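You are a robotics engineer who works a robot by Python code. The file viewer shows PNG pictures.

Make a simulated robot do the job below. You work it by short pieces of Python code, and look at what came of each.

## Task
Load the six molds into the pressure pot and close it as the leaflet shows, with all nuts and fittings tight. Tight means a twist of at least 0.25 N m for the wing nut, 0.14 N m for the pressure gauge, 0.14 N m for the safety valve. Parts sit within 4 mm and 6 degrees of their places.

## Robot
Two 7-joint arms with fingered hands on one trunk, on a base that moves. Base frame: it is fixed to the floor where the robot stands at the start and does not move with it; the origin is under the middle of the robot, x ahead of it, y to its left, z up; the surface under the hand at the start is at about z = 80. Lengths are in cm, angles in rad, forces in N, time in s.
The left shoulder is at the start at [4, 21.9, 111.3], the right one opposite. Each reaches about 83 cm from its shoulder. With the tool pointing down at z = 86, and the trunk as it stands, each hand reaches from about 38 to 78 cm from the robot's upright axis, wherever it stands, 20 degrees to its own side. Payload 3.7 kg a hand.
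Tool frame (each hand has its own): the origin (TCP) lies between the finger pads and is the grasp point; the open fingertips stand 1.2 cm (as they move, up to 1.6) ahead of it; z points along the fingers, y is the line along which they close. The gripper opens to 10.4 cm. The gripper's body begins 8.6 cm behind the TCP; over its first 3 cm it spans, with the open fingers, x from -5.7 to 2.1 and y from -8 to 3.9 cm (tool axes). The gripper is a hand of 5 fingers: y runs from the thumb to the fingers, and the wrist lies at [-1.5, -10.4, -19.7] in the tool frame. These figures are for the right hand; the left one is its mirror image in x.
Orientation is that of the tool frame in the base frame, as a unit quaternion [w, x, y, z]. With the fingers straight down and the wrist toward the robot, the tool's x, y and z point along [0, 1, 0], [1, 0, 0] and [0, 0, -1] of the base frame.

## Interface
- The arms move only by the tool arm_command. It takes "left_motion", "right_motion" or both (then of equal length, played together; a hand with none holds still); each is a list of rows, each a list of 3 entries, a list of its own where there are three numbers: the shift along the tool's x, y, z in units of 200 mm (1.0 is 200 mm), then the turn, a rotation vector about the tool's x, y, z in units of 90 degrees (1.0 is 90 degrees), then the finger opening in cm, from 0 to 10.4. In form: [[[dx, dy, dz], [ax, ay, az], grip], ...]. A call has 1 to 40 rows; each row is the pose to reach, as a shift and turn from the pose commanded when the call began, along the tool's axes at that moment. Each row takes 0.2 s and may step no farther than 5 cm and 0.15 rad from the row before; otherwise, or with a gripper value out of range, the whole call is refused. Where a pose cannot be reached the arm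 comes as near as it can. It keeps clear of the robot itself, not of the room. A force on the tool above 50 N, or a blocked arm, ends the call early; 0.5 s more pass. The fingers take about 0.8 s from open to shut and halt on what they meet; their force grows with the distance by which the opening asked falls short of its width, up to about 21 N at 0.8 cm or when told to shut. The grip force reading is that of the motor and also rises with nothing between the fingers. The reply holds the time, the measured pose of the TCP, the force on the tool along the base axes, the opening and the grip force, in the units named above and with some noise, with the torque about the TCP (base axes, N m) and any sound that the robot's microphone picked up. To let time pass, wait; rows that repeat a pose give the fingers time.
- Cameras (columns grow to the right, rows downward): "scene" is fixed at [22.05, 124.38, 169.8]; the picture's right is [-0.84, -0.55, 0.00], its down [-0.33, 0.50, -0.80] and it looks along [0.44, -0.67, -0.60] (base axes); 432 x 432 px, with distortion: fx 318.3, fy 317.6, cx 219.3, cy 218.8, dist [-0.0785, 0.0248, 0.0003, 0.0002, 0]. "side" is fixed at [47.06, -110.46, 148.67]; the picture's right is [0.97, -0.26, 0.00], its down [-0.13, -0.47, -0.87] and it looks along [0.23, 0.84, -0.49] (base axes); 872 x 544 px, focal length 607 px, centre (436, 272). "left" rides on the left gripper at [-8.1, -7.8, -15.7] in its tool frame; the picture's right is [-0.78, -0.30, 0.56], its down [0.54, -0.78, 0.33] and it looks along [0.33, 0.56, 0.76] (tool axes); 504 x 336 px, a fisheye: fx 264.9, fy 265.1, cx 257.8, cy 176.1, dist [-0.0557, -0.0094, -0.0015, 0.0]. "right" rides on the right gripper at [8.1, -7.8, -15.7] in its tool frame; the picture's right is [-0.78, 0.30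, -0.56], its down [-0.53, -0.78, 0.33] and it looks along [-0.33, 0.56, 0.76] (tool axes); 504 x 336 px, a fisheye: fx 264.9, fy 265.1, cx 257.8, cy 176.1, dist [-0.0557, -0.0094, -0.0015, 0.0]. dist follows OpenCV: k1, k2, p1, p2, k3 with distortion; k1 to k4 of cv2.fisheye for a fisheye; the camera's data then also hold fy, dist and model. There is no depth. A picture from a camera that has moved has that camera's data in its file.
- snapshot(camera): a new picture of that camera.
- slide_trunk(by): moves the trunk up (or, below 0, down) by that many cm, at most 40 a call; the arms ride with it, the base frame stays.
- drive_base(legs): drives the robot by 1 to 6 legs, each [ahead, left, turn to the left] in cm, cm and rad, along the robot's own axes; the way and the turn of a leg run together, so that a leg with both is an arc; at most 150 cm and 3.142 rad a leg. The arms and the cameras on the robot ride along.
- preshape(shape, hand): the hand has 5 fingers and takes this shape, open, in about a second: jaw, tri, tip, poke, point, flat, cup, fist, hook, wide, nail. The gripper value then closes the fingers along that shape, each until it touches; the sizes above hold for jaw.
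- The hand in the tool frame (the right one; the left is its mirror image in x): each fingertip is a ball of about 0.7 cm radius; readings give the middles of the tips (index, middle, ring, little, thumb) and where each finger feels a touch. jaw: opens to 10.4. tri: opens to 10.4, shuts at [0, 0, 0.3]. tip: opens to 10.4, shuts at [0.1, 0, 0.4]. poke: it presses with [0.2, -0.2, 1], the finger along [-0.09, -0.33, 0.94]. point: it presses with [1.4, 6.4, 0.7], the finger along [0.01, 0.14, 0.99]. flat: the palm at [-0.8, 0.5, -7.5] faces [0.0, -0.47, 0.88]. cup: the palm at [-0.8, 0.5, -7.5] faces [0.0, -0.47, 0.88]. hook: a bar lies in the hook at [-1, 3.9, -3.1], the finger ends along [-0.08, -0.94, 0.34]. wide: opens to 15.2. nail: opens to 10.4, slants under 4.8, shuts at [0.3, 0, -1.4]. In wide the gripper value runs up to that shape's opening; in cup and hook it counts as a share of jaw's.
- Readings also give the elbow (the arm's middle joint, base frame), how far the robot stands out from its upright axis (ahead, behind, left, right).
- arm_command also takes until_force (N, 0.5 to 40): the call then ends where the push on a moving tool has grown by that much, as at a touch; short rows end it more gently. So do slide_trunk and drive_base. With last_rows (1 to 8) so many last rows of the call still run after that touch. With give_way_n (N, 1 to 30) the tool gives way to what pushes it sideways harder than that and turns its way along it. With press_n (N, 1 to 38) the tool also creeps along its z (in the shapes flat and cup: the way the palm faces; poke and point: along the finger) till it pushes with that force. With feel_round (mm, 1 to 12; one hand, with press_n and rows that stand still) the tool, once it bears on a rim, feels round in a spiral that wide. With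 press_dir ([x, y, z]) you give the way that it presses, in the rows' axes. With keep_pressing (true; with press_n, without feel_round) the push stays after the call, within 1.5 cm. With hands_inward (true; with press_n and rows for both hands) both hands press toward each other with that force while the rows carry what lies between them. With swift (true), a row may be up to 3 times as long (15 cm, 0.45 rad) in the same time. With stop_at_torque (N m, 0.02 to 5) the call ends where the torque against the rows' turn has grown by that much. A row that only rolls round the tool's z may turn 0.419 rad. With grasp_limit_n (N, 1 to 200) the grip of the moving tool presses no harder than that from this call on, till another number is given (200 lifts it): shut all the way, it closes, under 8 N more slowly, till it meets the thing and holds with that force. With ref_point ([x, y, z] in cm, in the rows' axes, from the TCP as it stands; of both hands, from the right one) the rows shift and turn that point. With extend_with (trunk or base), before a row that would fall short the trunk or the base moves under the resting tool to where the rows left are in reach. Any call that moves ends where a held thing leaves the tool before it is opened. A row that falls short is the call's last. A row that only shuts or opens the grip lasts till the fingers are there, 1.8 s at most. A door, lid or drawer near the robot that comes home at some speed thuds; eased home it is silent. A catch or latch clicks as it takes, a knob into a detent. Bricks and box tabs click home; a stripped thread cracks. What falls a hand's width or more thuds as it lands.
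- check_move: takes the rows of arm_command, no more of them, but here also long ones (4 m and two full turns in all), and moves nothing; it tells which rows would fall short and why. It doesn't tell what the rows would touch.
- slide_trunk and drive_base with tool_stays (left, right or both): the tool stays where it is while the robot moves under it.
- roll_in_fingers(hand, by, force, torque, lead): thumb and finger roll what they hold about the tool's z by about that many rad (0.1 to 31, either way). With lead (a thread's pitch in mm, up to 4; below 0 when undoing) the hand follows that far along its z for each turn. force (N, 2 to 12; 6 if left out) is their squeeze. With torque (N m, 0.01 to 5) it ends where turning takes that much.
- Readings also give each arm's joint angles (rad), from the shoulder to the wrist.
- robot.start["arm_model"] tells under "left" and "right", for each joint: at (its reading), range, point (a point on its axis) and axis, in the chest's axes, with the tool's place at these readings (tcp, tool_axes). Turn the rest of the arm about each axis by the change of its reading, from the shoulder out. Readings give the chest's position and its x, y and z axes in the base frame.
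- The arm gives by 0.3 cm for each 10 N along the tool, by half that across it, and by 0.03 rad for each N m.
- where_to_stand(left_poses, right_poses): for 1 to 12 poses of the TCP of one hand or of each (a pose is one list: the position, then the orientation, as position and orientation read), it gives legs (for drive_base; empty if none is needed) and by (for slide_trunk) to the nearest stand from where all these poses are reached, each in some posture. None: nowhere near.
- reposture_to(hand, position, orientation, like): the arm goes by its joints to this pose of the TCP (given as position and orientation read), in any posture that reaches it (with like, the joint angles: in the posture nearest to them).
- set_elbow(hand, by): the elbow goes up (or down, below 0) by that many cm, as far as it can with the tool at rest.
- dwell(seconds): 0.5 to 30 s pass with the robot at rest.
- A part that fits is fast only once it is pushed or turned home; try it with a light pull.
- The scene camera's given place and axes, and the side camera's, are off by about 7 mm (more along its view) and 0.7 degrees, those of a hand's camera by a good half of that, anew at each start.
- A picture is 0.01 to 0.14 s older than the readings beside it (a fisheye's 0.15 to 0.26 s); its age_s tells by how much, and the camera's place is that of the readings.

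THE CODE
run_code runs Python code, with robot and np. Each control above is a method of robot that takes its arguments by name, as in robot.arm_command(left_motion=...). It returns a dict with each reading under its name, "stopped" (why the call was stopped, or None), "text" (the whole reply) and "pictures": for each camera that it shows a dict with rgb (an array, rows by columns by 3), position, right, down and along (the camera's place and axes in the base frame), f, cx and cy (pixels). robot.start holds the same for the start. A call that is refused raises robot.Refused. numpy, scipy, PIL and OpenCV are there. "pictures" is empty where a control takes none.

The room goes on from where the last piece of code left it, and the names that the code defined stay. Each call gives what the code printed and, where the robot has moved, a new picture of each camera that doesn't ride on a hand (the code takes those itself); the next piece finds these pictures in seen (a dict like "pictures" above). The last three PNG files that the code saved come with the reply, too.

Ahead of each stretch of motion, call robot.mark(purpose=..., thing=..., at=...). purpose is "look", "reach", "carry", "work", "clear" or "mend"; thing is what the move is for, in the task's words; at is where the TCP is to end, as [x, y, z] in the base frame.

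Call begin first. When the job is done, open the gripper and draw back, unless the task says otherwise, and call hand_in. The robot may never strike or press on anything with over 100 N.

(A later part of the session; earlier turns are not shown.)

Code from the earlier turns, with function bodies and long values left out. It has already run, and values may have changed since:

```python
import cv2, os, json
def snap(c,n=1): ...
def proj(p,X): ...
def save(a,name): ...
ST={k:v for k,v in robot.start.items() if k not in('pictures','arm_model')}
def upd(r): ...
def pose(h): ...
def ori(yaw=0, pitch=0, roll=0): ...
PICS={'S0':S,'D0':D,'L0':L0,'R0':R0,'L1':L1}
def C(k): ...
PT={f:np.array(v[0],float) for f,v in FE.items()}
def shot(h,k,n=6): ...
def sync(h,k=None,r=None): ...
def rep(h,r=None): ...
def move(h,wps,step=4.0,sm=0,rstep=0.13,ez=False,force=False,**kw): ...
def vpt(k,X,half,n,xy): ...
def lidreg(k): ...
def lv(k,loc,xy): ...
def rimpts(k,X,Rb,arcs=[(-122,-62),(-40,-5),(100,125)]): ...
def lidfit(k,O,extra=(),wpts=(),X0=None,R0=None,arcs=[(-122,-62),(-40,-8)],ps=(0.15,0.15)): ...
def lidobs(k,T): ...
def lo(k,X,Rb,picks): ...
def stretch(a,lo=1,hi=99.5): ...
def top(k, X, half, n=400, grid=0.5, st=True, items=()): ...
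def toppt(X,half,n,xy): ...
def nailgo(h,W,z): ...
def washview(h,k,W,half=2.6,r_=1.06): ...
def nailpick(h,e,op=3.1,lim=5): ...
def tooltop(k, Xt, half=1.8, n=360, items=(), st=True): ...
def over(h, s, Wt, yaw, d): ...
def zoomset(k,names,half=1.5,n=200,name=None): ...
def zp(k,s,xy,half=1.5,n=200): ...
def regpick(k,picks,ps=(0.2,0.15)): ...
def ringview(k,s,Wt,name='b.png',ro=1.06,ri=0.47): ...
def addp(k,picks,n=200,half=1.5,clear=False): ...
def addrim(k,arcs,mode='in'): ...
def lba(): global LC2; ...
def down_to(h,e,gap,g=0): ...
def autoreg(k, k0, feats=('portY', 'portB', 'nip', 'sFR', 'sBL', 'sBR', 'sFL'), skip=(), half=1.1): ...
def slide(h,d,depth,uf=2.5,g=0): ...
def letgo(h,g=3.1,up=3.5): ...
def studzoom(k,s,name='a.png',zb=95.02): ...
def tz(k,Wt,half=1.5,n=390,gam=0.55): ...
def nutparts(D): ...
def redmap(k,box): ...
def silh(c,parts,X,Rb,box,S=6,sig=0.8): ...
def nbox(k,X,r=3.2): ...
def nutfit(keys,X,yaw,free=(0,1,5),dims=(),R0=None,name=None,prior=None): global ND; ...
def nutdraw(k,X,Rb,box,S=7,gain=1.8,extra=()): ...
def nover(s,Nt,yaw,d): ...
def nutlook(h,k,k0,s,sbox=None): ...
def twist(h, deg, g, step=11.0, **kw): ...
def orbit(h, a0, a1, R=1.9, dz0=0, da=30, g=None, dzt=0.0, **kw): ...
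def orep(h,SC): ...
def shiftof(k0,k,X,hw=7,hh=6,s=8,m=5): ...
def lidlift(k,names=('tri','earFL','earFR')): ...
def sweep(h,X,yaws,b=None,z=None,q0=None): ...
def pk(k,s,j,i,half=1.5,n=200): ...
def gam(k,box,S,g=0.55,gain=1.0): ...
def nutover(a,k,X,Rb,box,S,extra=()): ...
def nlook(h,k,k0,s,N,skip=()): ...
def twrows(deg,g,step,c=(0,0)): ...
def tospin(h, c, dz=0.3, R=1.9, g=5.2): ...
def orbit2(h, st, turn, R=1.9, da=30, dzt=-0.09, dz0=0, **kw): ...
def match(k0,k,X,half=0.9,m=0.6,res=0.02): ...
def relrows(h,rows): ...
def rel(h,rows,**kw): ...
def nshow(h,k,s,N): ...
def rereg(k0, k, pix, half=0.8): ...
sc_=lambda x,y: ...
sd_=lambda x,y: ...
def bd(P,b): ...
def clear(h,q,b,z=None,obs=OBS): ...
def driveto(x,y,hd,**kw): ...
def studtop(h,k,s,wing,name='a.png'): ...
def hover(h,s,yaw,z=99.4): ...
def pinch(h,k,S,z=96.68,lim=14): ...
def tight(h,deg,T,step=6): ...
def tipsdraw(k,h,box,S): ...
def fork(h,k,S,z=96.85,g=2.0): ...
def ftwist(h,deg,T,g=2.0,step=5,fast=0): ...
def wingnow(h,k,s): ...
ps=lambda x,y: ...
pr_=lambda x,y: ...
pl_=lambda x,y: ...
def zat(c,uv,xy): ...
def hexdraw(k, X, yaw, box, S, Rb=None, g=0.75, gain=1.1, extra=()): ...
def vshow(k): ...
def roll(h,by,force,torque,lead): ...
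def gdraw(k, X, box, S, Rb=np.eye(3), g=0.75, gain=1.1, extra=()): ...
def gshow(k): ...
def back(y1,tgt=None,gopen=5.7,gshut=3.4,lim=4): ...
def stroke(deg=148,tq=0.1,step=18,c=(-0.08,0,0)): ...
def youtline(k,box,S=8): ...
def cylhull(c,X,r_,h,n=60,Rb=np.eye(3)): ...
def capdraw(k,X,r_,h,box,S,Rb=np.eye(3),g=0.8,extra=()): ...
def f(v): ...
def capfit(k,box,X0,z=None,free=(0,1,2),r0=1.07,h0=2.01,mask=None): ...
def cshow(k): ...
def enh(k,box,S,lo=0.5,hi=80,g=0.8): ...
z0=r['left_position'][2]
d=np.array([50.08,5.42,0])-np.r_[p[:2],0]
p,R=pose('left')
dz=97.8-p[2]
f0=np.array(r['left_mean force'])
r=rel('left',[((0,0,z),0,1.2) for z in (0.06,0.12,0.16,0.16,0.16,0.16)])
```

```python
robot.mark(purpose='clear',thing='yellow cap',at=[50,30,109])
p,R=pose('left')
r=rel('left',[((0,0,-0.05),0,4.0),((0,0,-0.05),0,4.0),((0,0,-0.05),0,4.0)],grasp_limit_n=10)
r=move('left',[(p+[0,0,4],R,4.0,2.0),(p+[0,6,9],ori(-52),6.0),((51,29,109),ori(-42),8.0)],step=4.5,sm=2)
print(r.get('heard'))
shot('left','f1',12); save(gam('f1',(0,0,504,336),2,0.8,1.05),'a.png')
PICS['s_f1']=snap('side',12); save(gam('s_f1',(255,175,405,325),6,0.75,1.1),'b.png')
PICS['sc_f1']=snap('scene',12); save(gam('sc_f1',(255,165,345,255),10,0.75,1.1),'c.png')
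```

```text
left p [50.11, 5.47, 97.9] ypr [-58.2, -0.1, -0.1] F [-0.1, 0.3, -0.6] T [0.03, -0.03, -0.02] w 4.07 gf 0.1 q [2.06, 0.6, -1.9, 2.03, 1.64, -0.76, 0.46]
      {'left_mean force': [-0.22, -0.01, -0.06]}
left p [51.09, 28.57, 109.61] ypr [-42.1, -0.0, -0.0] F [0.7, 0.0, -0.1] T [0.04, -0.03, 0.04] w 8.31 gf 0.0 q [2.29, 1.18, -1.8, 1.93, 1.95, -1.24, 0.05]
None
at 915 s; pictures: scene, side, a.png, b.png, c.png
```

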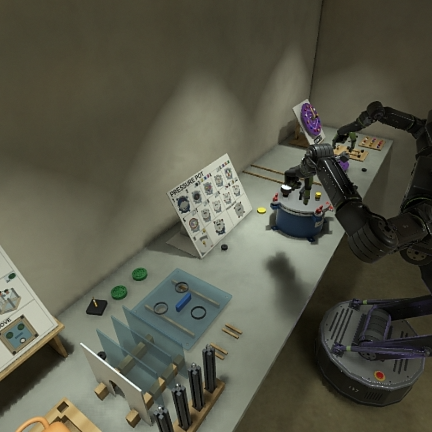

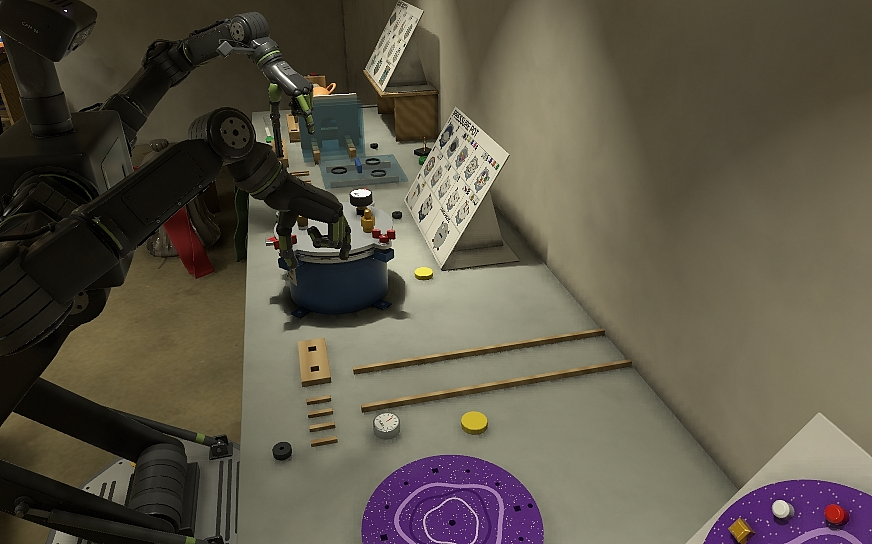

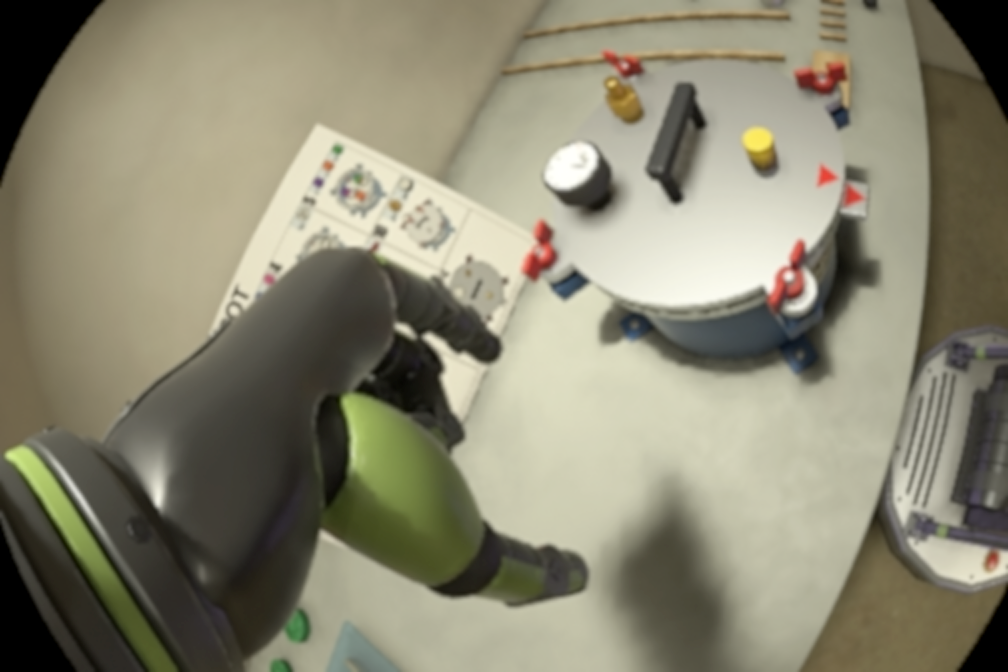

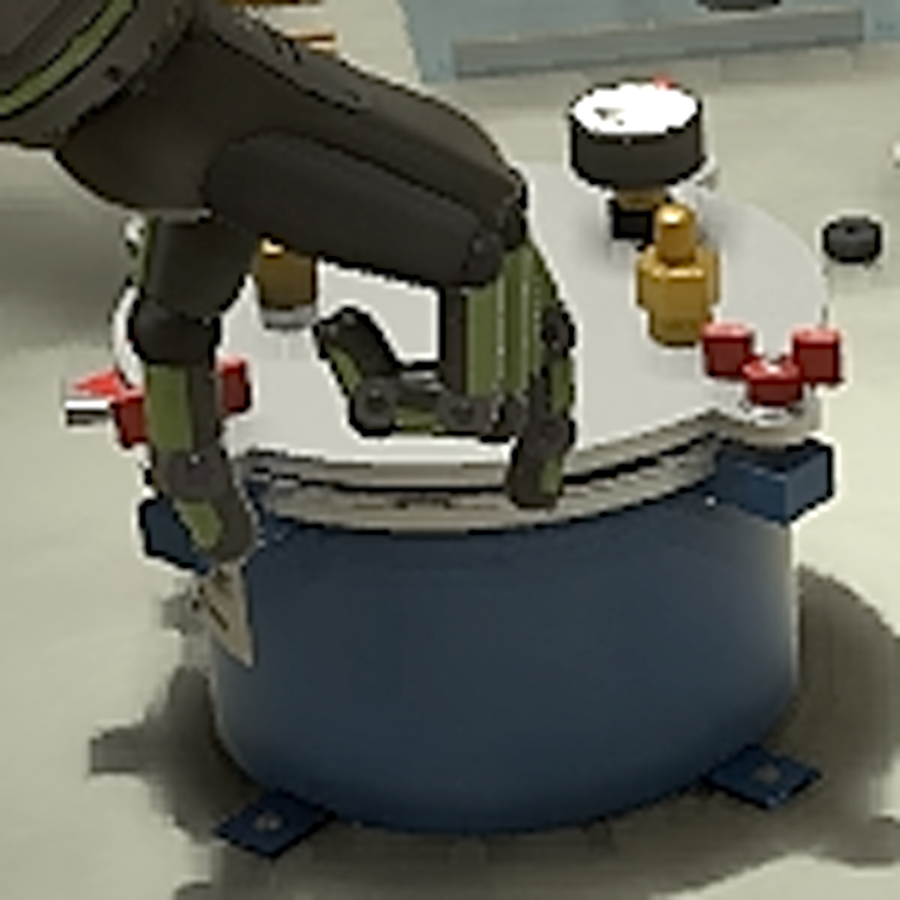

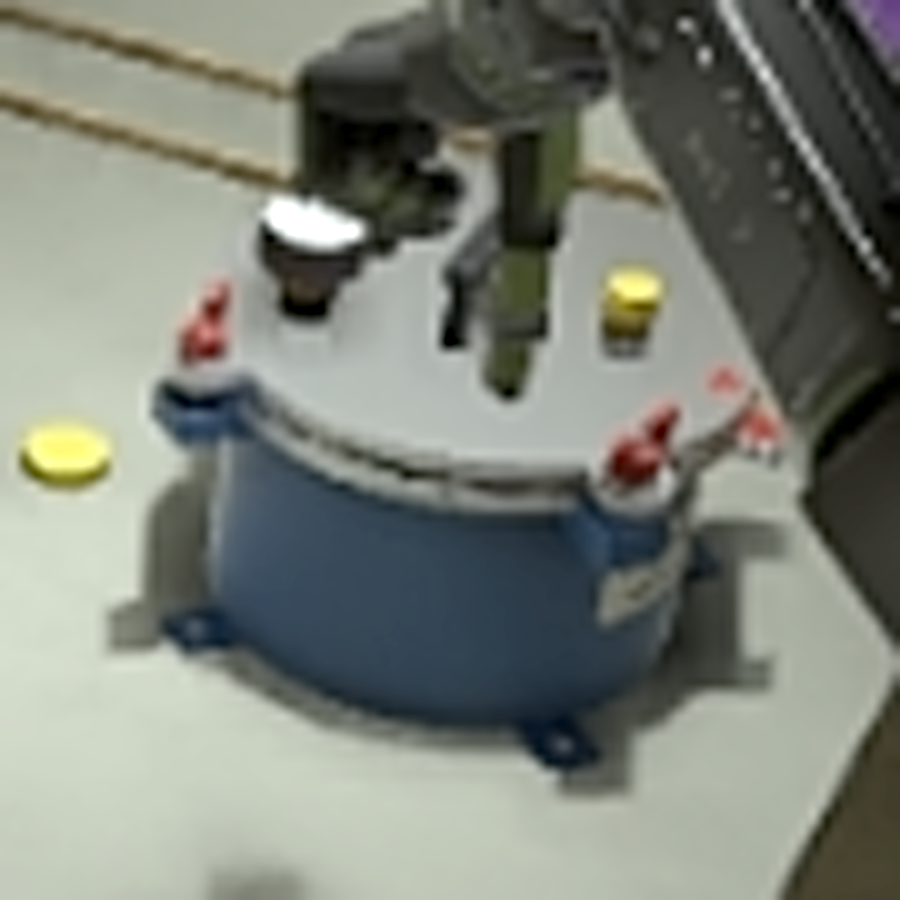

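```python
def u8(x): return np.clip(np.asarray(x,float),0,255).astype(np.uint8)
s0=robot.start['pictures']
a=np.concatenate([u8(s0['side']['rgb'])[60:544,220:700],u8(PICS['s_f1']['rgb'])[60:544,220:700]],1); save(cv2.resize(a,None,fx=1.6,fy=1.6,interpolation=cv2.INTER_CUBIC),'a.png')
a=np.concatenate([u8(s0['scene']['rgb'])[90:432,60:400],u8(PICS['sc_f1']['rgb'])[90:432,60:400]],1); save(cv2.resize(a,None,fx=2.3,fy=2.3,interpolation=cv2.INTER_CUBIC),'b.png')
# leaflet, rectified from a close hand picture
TL,TR,BL,BR=[PT[k] for k in ('TL','TR','BL','BR')]
def leaf(k,W=1260,H=900):
    s,t_=np.meshgrid(np.linspace(0,1,W),np.linspace(0,1,H))
    P=(1-t_)[...,None]*((1-s)[...,None]*TL+s[...,None]*TR)+t_[...,None]*((1-s)[...,None]*BL+s[...,None]*BR)
    uv=proj(C(k),P.reshape(-1,3)).reshape(H,W,2).astype(np.float32)
    return cv2.remap(u8(PICS[k]['rgb']),uv[...,0],uv[...,1],cv2.INTER_CUBIC)
save(leaf('g7'),'c.png')
```

```text
at 915 s; pictures: a.png, b.png, c.png
```

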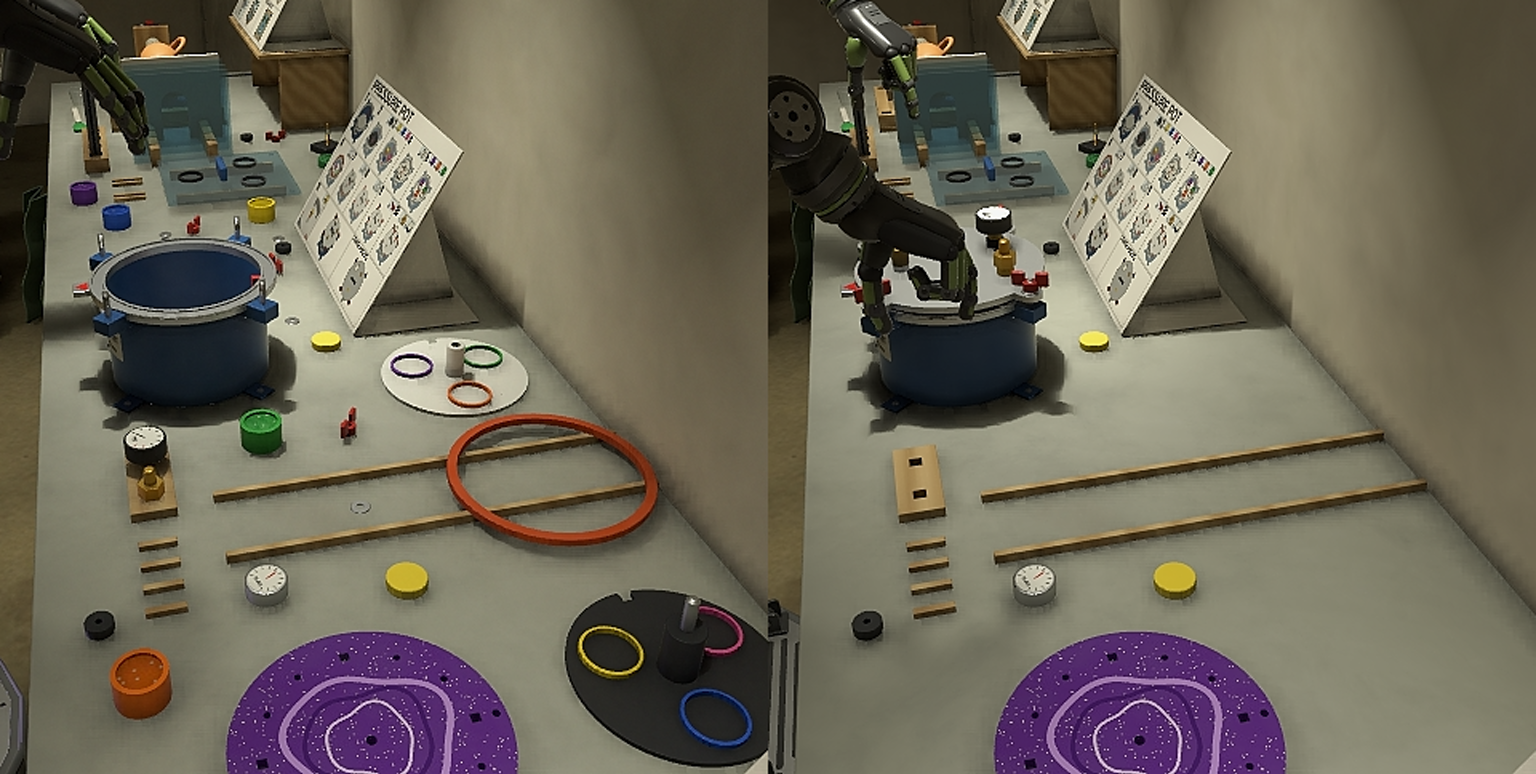

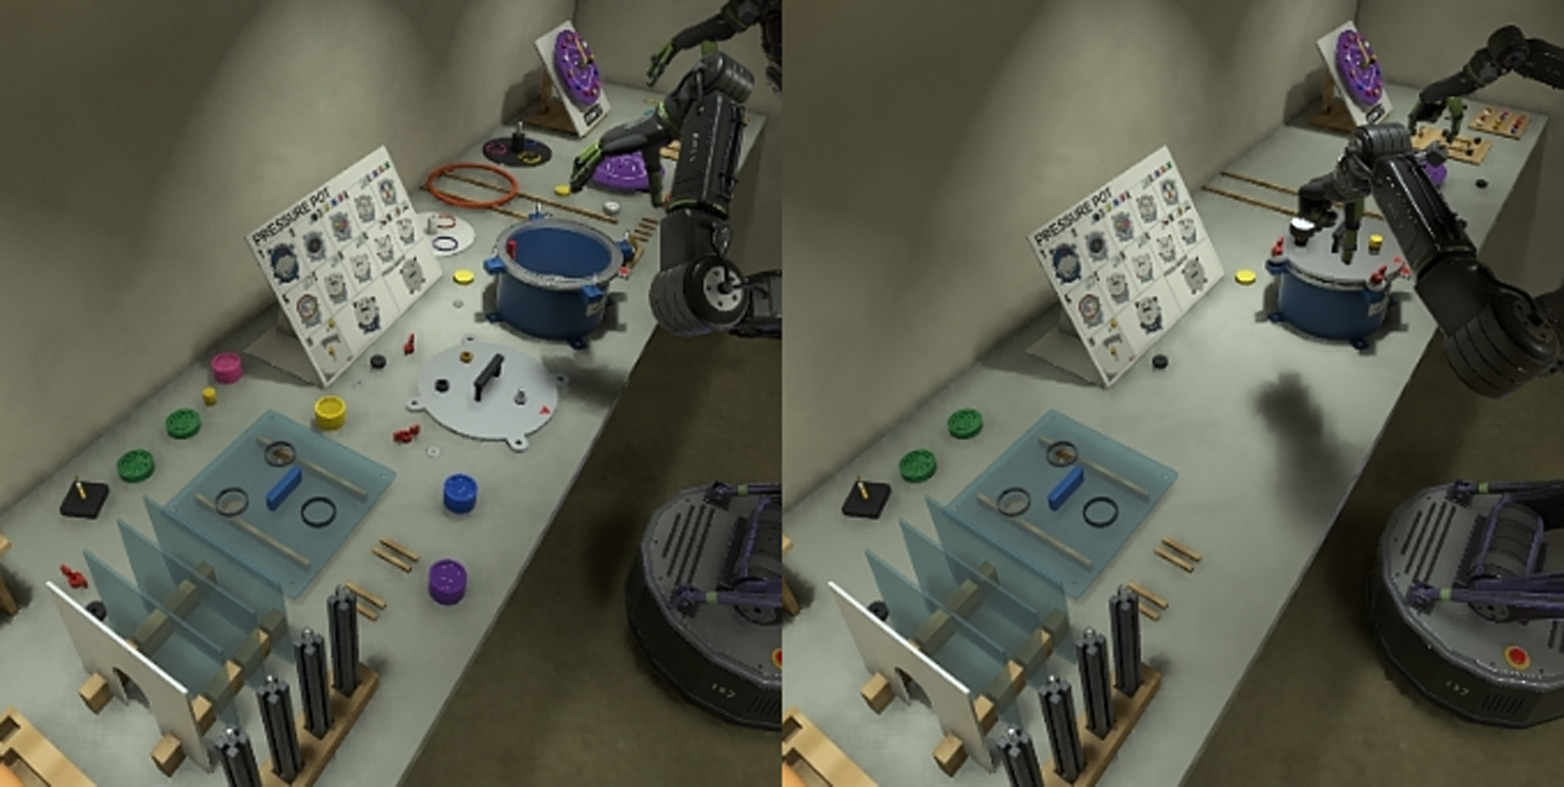

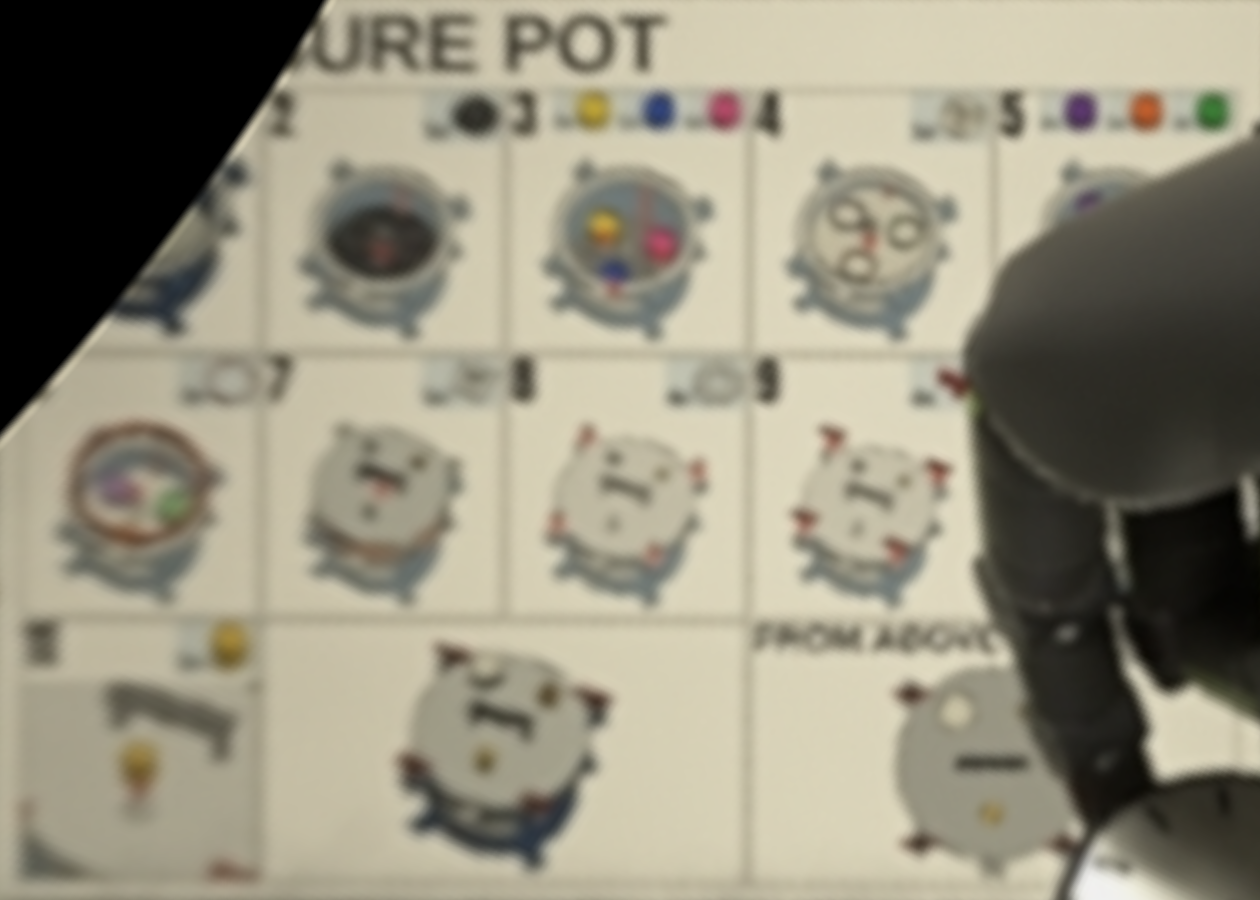

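Request:
hand_in()

```text
Handed in.
```

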